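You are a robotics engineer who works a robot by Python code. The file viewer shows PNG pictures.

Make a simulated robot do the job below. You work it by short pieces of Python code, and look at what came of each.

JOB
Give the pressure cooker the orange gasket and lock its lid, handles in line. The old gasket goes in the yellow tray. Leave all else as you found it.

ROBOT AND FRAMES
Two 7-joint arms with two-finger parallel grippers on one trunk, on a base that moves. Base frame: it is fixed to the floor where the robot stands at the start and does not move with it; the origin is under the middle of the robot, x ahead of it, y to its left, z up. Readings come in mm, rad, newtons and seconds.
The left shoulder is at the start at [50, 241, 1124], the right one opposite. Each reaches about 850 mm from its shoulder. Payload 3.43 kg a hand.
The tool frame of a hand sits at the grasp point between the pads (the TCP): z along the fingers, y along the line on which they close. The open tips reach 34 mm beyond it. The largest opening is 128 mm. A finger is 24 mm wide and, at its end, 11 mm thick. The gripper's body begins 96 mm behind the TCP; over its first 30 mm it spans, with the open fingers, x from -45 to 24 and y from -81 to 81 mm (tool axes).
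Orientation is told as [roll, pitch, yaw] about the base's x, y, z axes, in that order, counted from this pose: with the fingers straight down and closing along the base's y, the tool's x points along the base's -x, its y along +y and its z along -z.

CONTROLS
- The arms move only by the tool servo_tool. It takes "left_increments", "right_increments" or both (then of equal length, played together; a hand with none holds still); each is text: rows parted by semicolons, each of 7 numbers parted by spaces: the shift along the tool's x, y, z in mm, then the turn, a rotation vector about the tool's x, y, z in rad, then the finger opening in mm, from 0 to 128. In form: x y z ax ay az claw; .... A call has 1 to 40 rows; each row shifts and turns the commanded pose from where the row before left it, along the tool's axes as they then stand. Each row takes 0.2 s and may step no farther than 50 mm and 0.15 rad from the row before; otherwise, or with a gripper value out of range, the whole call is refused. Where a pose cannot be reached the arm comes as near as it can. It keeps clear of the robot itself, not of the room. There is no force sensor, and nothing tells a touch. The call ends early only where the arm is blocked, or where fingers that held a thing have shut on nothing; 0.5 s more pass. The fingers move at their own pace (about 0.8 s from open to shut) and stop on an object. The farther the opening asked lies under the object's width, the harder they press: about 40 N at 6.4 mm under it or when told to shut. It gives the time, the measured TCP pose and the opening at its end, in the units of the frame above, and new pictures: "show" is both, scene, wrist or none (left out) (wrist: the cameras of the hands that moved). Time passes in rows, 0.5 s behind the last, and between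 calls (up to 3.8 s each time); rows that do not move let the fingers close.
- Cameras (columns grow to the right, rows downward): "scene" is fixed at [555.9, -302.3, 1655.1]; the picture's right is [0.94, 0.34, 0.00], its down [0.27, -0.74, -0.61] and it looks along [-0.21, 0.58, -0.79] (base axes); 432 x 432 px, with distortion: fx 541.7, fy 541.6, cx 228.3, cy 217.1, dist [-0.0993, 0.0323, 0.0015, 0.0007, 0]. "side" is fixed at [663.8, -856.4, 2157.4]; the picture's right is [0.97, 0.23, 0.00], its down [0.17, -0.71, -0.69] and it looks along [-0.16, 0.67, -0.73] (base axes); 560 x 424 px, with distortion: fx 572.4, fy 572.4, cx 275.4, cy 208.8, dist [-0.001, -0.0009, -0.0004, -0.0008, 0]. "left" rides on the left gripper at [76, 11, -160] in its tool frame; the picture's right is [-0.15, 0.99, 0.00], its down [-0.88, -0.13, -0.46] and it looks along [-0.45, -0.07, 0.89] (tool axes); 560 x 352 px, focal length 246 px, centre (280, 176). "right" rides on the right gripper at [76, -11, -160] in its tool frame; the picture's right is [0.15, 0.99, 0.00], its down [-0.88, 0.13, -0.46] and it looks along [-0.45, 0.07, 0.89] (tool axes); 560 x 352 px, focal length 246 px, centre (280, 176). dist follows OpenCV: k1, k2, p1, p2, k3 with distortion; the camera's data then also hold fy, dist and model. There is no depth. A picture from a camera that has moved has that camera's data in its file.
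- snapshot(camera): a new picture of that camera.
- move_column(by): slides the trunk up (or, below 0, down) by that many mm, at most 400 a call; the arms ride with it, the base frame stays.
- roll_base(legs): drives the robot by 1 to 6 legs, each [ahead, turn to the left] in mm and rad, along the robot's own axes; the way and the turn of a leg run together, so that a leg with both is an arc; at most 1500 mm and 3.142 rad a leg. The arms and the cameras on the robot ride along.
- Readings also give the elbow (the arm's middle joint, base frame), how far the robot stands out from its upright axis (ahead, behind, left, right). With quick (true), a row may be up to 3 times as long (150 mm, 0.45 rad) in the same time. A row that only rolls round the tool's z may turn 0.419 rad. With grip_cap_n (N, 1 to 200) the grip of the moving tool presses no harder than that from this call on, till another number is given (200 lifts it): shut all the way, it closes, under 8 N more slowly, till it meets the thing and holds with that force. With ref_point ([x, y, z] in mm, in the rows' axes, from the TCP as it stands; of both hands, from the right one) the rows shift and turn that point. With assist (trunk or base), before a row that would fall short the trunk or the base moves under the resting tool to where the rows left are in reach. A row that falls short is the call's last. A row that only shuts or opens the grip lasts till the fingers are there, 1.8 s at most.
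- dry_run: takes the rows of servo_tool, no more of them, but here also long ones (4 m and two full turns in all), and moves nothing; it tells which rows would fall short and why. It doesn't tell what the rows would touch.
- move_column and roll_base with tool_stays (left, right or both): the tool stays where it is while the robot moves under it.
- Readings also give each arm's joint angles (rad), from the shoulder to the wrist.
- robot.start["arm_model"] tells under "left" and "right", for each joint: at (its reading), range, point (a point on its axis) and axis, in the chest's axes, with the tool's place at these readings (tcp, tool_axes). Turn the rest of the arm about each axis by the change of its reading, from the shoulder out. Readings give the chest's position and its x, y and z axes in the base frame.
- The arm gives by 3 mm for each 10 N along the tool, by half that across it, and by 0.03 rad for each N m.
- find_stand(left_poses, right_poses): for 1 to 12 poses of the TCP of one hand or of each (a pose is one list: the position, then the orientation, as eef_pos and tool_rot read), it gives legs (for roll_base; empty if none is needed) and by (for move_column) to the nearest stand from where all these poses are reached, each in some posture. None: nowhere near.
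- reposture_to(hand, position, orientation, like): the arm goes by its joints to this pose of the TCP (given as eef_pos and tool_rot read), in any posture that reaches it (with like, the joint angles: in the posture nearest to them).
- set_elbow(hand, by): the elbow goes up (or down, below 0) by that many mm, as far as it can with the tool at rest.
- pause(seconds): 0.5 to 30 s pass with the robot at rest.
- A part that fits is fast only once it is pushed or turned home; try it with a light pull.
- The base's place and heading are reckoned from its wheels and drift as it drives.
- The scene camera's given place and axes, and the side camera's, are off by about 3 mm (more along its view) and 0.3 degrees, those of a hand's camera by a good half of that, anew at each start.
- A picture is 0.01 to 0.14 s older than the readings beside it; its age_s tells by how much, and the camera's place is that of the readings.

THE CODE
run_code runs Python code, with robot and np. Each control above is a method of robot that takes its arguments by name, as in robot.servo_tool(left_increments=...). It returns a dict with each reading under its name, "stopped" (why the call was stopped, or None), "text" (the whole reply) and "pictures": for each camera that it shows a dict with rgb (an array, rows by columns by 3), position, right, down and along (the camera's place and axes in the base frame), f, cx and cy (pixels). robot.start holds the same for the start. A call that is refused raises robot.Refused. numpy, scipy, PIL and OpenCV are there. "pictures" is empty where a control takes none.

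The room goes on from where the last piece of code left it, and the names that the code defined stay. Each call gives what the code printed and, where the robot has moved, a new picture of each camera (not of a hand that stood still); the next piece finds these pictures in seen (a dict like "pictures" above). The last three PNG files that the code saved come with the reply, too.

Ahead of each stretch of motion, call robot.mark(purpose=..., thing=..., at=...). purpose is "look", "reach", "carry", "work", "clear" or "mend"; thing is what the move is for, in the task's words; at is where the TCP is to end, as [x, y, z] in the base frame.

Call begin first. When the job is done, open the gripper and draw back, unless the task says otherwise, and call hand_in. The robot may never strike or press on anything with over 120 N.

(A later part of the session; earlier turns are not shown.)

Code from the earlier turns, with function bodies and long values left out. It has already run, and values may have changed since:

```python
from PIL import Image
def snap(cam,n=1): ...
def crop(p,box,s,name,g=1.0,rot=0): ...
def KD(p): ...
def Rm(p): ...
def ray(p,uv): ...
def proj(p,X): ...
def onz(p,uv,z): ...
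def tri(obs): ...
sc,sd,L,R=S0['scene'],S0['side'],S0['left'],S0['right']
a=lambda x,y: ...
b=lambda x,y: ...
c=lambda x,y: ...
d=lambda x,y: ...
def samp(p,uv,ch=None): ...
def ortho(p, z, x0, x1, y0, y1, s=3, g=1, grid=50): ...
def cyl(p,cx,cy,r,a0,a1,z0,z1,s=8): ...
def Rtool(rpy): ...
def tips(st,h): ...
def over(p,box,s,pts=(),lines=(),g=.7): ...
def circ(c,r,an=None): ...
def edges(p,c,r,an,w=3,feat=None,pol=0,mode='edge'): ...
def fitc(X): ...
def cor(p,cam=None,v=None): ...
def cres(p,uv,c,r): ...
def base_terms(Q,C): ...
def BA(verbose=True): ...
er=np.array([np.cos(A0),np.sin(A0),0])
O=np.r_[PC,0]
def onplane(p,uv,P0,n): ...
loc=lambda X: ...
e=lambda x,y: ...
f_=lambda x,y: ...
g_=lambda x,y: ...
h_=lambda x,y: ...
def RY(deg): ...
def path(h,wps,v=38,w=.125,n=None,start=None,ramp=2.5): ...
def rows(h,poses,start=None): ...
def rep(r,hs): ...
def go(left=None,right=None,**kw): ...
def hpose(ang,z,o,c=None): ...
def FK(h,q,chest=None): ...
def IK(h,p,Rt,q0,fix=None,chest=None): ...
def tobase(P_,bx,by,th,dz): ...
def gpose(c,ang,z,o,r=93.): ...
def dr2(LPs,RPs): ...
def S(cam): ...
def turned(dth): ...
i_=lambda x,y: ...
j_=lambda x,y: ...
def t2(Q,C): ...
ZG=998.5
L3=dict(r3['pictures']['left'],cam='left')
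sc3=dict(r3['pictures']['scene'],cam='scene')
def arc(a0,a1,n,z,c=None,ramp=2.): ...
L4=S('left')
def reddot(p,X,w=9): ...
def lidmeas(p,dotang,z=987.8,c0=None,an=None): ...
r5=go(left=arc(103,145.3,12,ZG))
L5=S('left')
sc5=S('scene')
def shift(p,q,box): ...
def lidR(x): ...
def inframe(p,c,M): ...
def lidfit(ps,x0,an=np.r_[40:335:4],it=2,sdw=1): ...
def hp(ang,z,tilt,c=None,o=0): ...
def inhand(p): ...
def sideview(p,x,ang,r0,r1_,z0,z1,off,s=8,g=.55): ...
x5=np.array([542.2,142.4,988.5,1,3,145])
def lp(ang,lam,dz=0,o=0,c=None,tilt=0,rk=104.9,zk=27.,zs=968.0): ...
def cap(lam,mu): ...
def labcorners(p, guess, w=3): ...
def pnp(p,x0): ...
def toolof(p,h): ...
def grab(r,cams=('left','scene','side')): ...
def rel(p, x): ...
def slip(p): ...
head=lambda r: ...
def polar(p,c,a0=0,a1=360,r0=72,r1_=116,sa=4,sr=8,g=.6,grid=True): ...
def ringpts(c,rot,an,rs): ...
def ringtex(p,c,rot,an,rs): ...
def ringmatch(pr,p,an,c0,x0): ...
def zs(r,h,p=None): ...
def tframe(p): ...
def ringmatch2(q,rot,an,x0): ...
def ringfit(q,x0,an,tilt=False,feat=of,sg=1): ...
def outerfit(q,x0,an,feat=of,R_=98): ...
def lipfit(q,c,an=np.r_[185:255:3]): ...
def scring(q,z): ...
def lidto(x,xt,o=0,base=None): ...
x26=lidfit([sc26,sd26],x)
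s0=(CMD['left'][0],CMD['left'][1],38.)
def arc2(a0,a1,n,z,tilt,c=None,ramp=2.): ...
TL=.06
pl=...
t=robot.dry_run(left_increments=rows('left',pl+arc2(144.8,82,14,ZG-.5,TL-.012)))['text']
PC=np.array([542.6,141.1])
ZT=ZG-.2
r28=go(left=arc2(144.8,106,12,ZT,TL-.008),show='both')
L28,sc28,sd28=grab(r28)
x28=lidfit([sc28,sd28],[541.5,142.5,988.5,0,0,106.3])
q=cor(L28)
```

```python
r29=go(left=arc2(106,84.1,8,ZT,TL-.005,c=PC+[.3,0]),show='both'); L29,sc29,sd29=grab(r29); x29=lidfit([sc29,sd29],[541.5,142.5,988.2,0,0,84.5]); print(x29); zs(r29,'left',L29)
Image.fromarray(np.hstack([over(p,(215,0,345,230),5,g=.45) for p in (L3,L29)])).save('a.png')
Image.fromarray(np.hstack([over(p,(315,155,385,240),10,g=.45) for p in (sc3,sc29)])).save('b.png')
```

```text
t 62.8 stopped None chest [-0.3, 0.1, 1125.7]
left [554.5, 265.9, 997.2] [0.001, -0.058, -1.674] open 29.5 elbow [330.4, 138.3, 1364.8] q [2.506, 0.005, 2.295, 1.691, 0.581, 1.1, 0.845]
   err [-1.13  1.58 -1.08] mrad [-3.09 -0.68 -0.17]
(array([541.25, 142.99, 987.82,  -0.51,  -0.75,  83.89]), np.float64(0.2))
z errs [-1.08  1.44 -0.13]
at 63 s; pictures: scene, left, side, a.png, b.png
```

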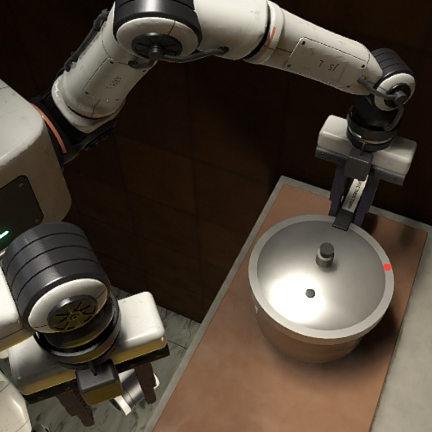

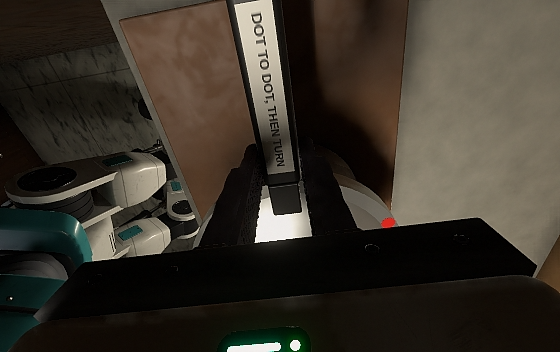

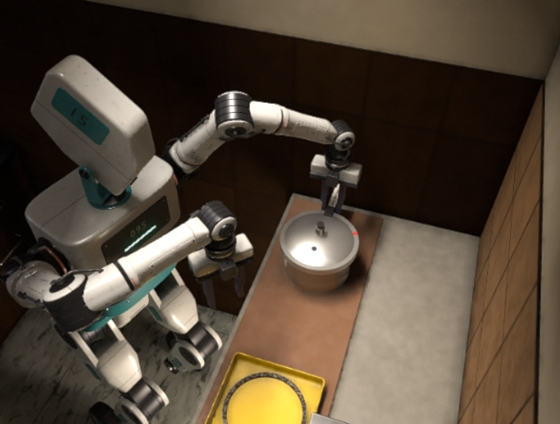

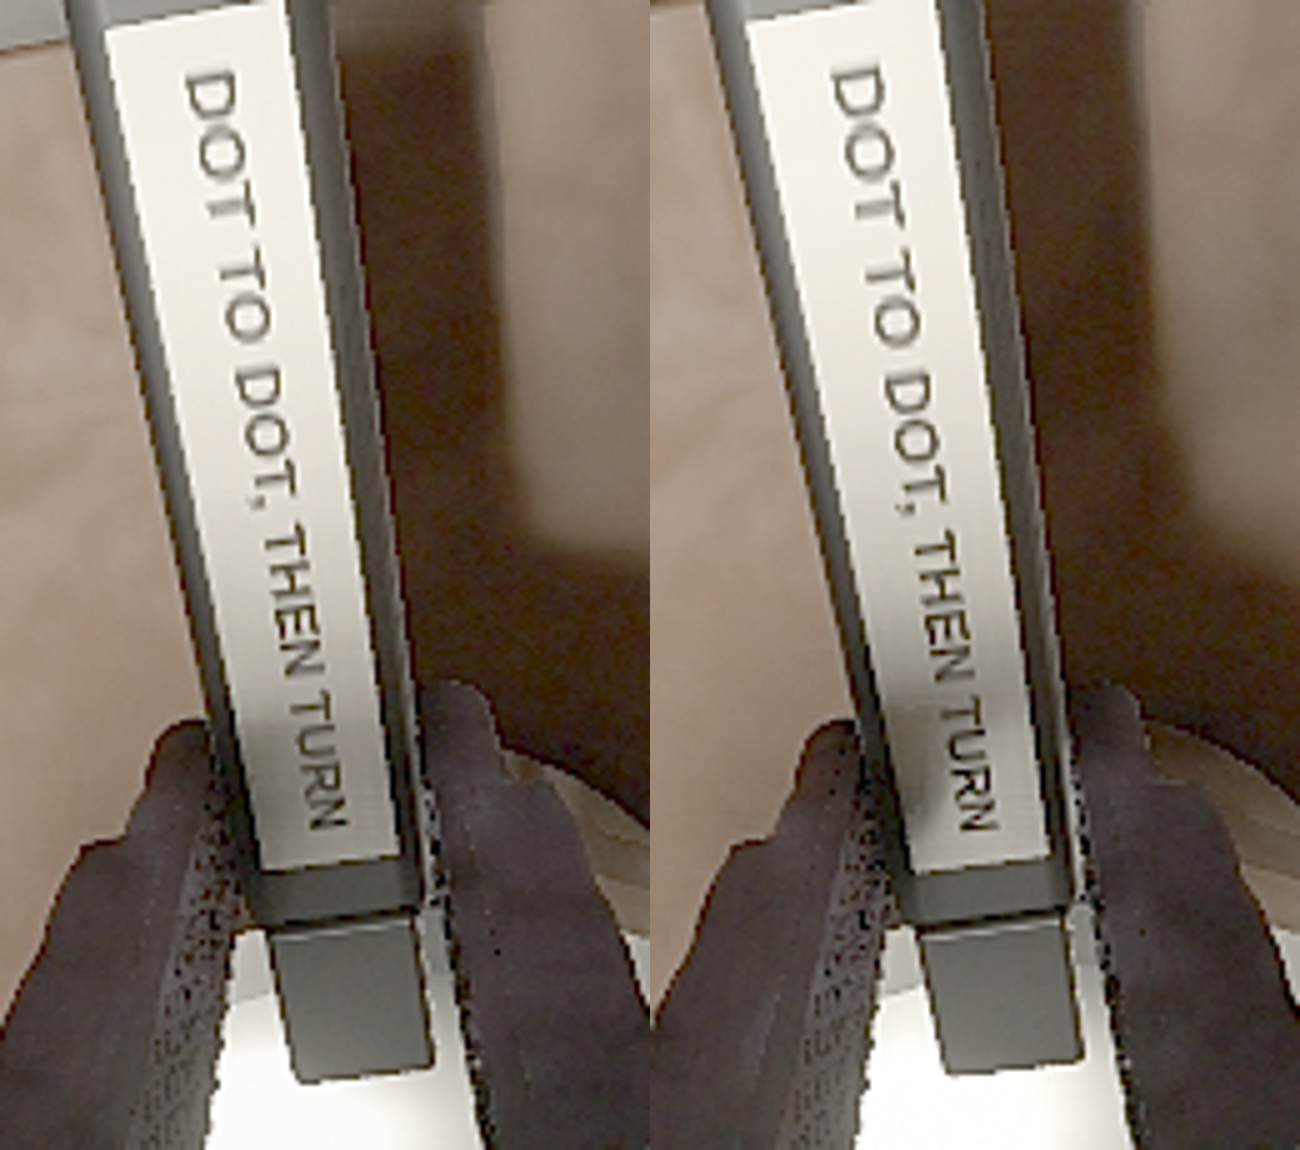

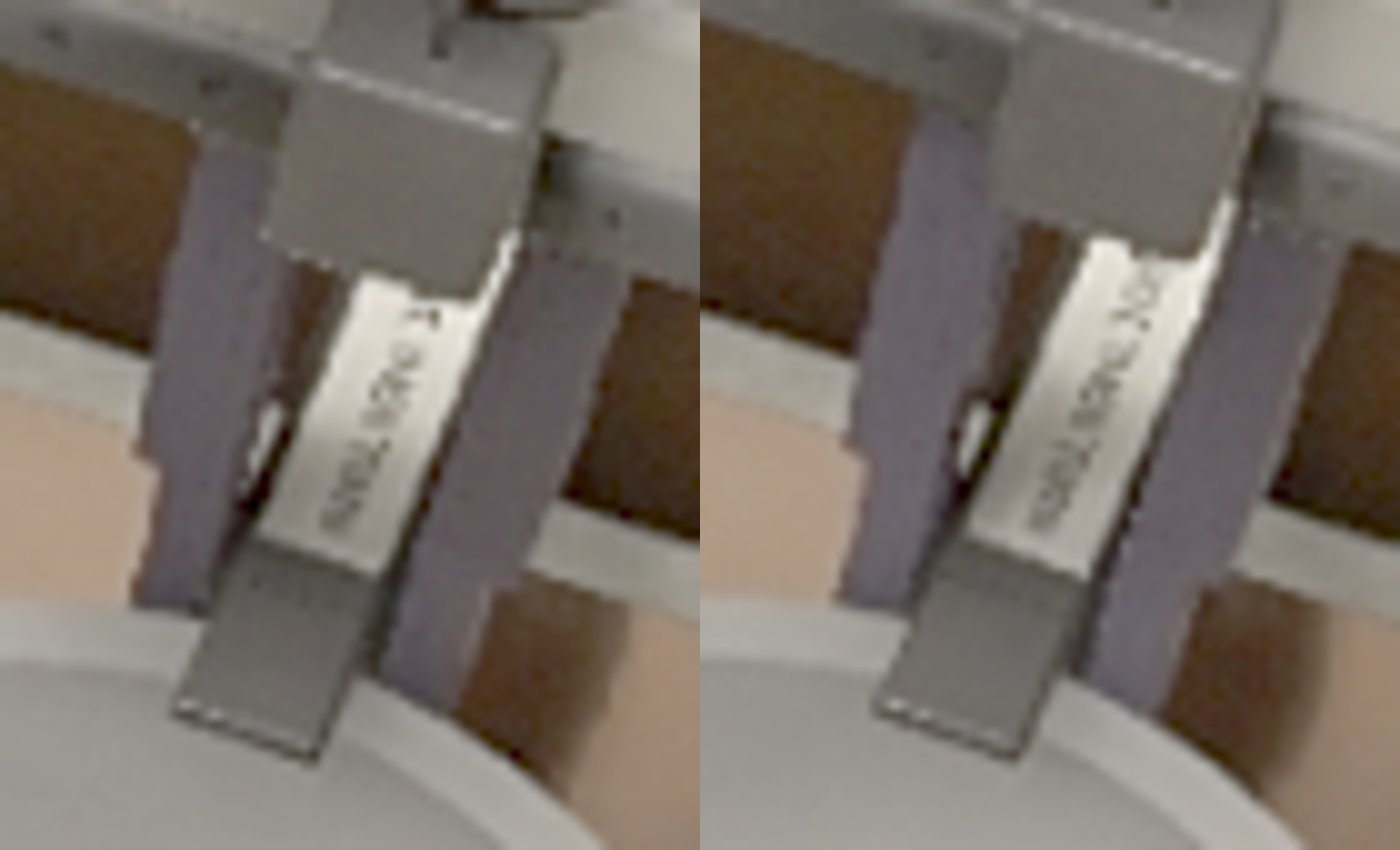

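```python
cL=PC+[.3,0]
robot.mark(purpose='work',thing='pressure cooker lid',at=hp(84.1,ZT+3,TL,cL)[0].tolist())
r30=go(left=[hp(84.1,ZT+1.5,TL,cL),hp(84.1,ZT+3,TL,cL)],show='both'); L30,sc30,sd30=grab(r30); print(lidfit([sc30,sd30],x29[0])); zs(r30,'left',L30)
print('lid bracket',shift(sc29,sc30,(328,215,355,236)),'valve',shift(sc29,sc30,(312,238,340,270)),'pot base',shift(sc29,sc30,(275,345,350,372)))
print('3 mm would be',proj(cor(sc30),[551,235,998])-proj(cor(sc30),[551,235,995]))
```

```text
t 63.3 stopped None chest [0.2, 0.5, 1125.5]
left [554.9, 265.9, 997.3] [-0.001, -0.059, -1.677] open 29.5 elbow [327.9, 135.1, 1362.9] q [2.508, 0.003, 2.293, 1.691, 0.581, 1.1, 0.843]
   err [-0.74  1.5  -3.97] mrad [ 1.1   0.89 -3.29]
(array([541.28, 143.01, 987.87,  -0.17,  -0.73,  83.72]), np.float64(0.21))
z errs [-3.97 -0.42 -2.29]
lid bracket (array([0.15, 0.08]), 0.997) valve (array([ 0.03, -0.04]), 0.999) pot base (array([ 0.16, -0.06]), 0.997)
3 mm would be [ 0.32 -1.18]
at 63 s; pictures: scene, side
```

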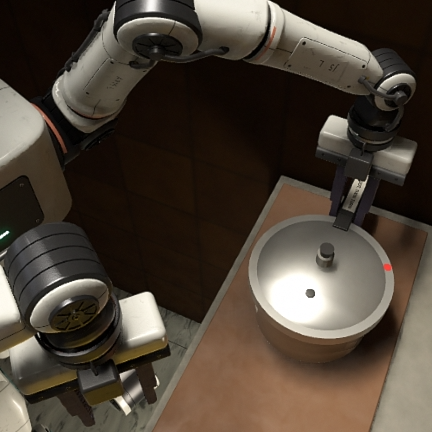

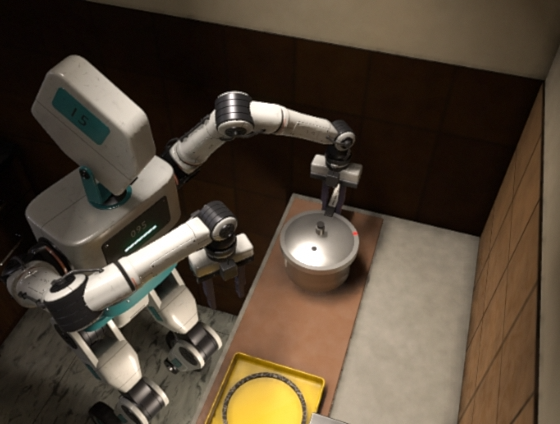

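```python
END=(np.array([478,255,1130.]),RY(-75),90.)
s0=hp(84.1,ZT,TL,cL,o=56)
pl=[hp(84.1,ZT,TL,cL),s0]+path('left',[hp(84.1,1045,TL,cL,o=60),END],v=30,ramp=3,start=s0)
t=robot.dry_run(left_increments=rows('left',pl))['text']; print(t)
if 'every row' in t:
    robot.mark(purpose='clear',thing='pressure cooker lid',at=END[0].tolist())
    r31=go(left=pl,show='both'); L31,sc31,sd31,R31=grab(r31,('left','scene','side','right')); x31=lidfit([sc31,sd31],x29[0]); print(x31)
    Image.fromarray(np.hstack([ortho(cor(L31),z,490,630,210,400,4,.5) for z in (993,957)])).save('a.png')
    Image.fromarray(np.hstack([over(p,(190,165,400,424),3.4,g=.8) for p in (sd,sd31)])).save('b.png')
    Image.fromarray(np.hstack([over(p,(315,155,385,240),8,g=.45) for p in (sc,sc31)]+[over(R31,(190,90,360,260),4)])).save('c.png')
```

```text
every row is in reach
t 66.4 stopped None chest [0.2, 0.1, 1126.0]
left [480.5, 253.7, 1130.5] [-0.001, 0.003, -1.313] open 88.5 elbow [244.2, 75.1, 1390.3] q [2.7, -0.298, 2.073, 1.772, 0.531, 1.424, 1.157]
   err [ 2.5 -1.3  0.5] mrad [ 2.64  1.74 -4.  ]
(array([541.48, 143.23, 987.75,   0.02,   0.46,  83.57]), np.float64(0.19))
at 66 s; pictures: scene, left, side, a.png, b.png, c.png
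```

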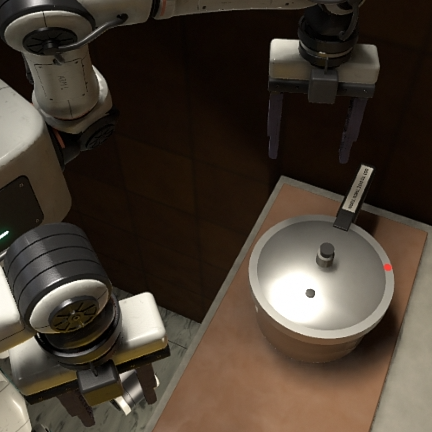

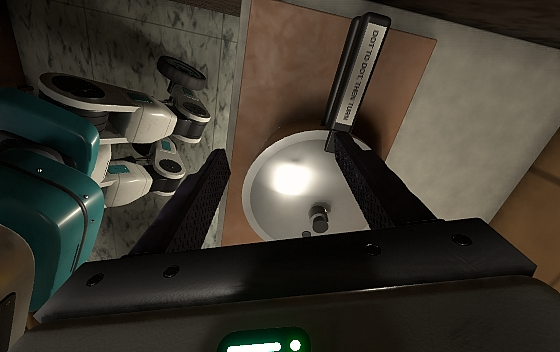

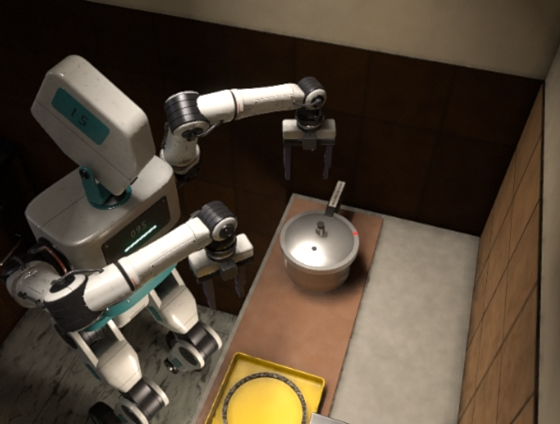

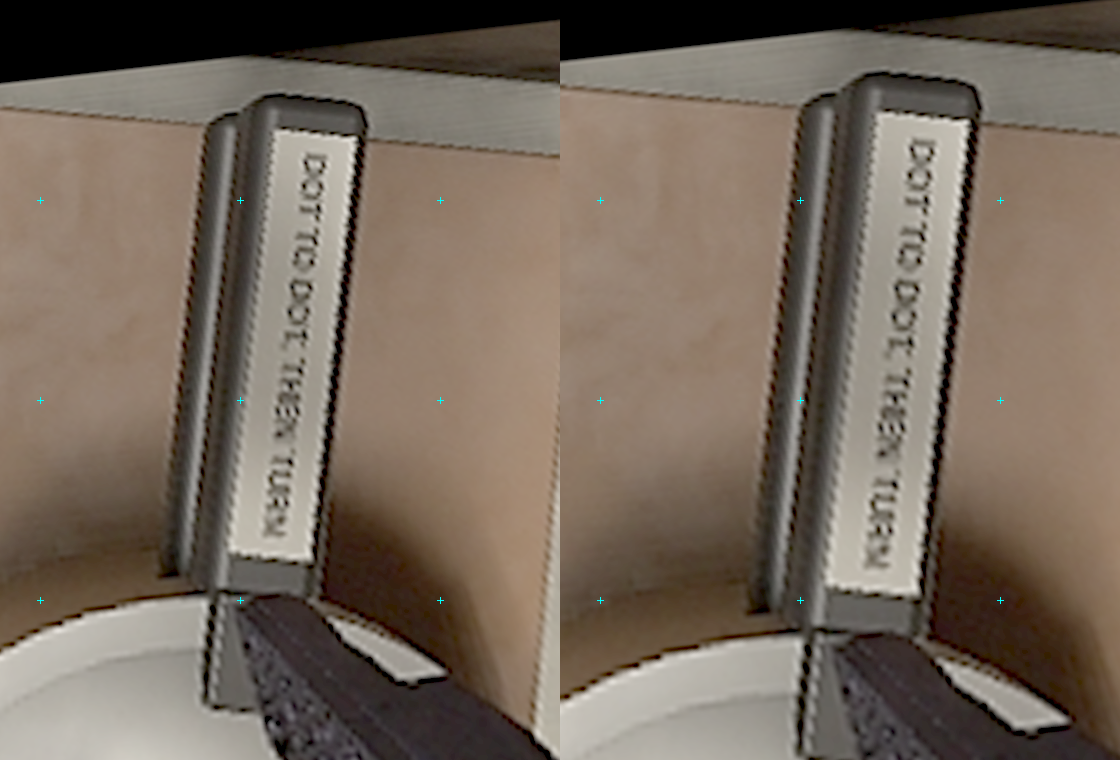

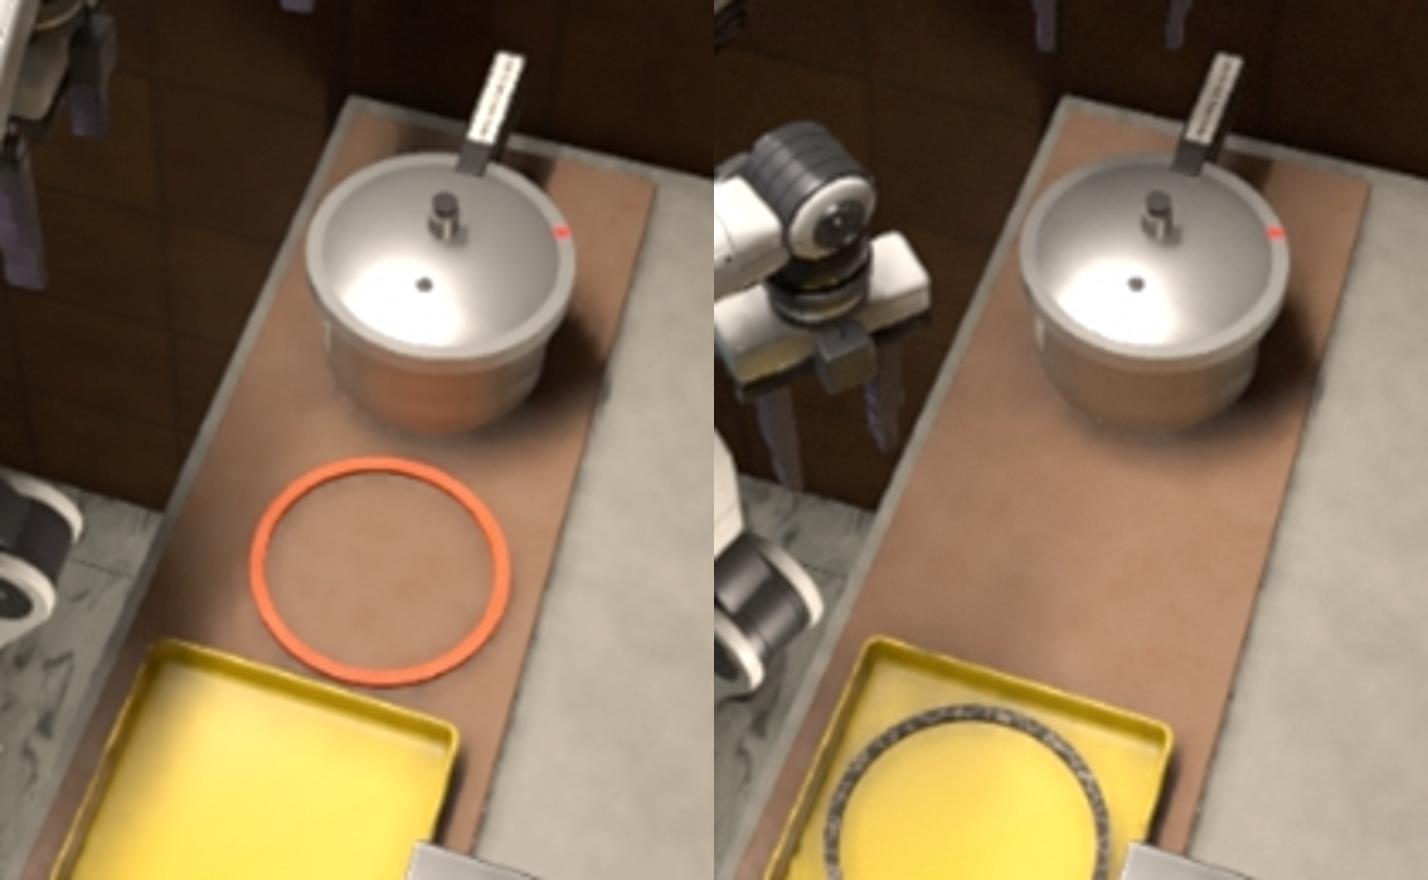

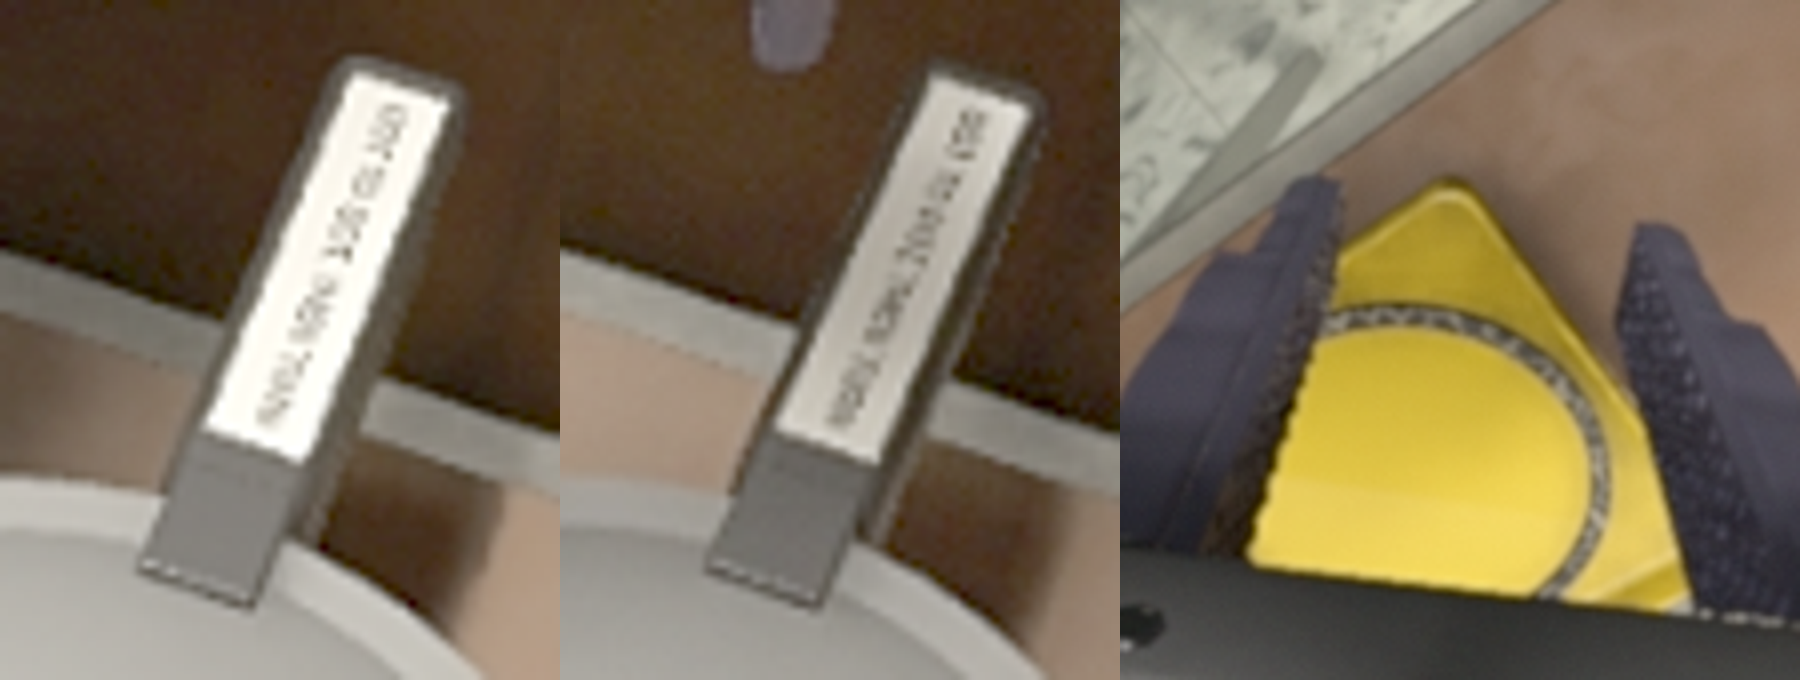

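Request:
hand_in()

```text
Handed in.
```

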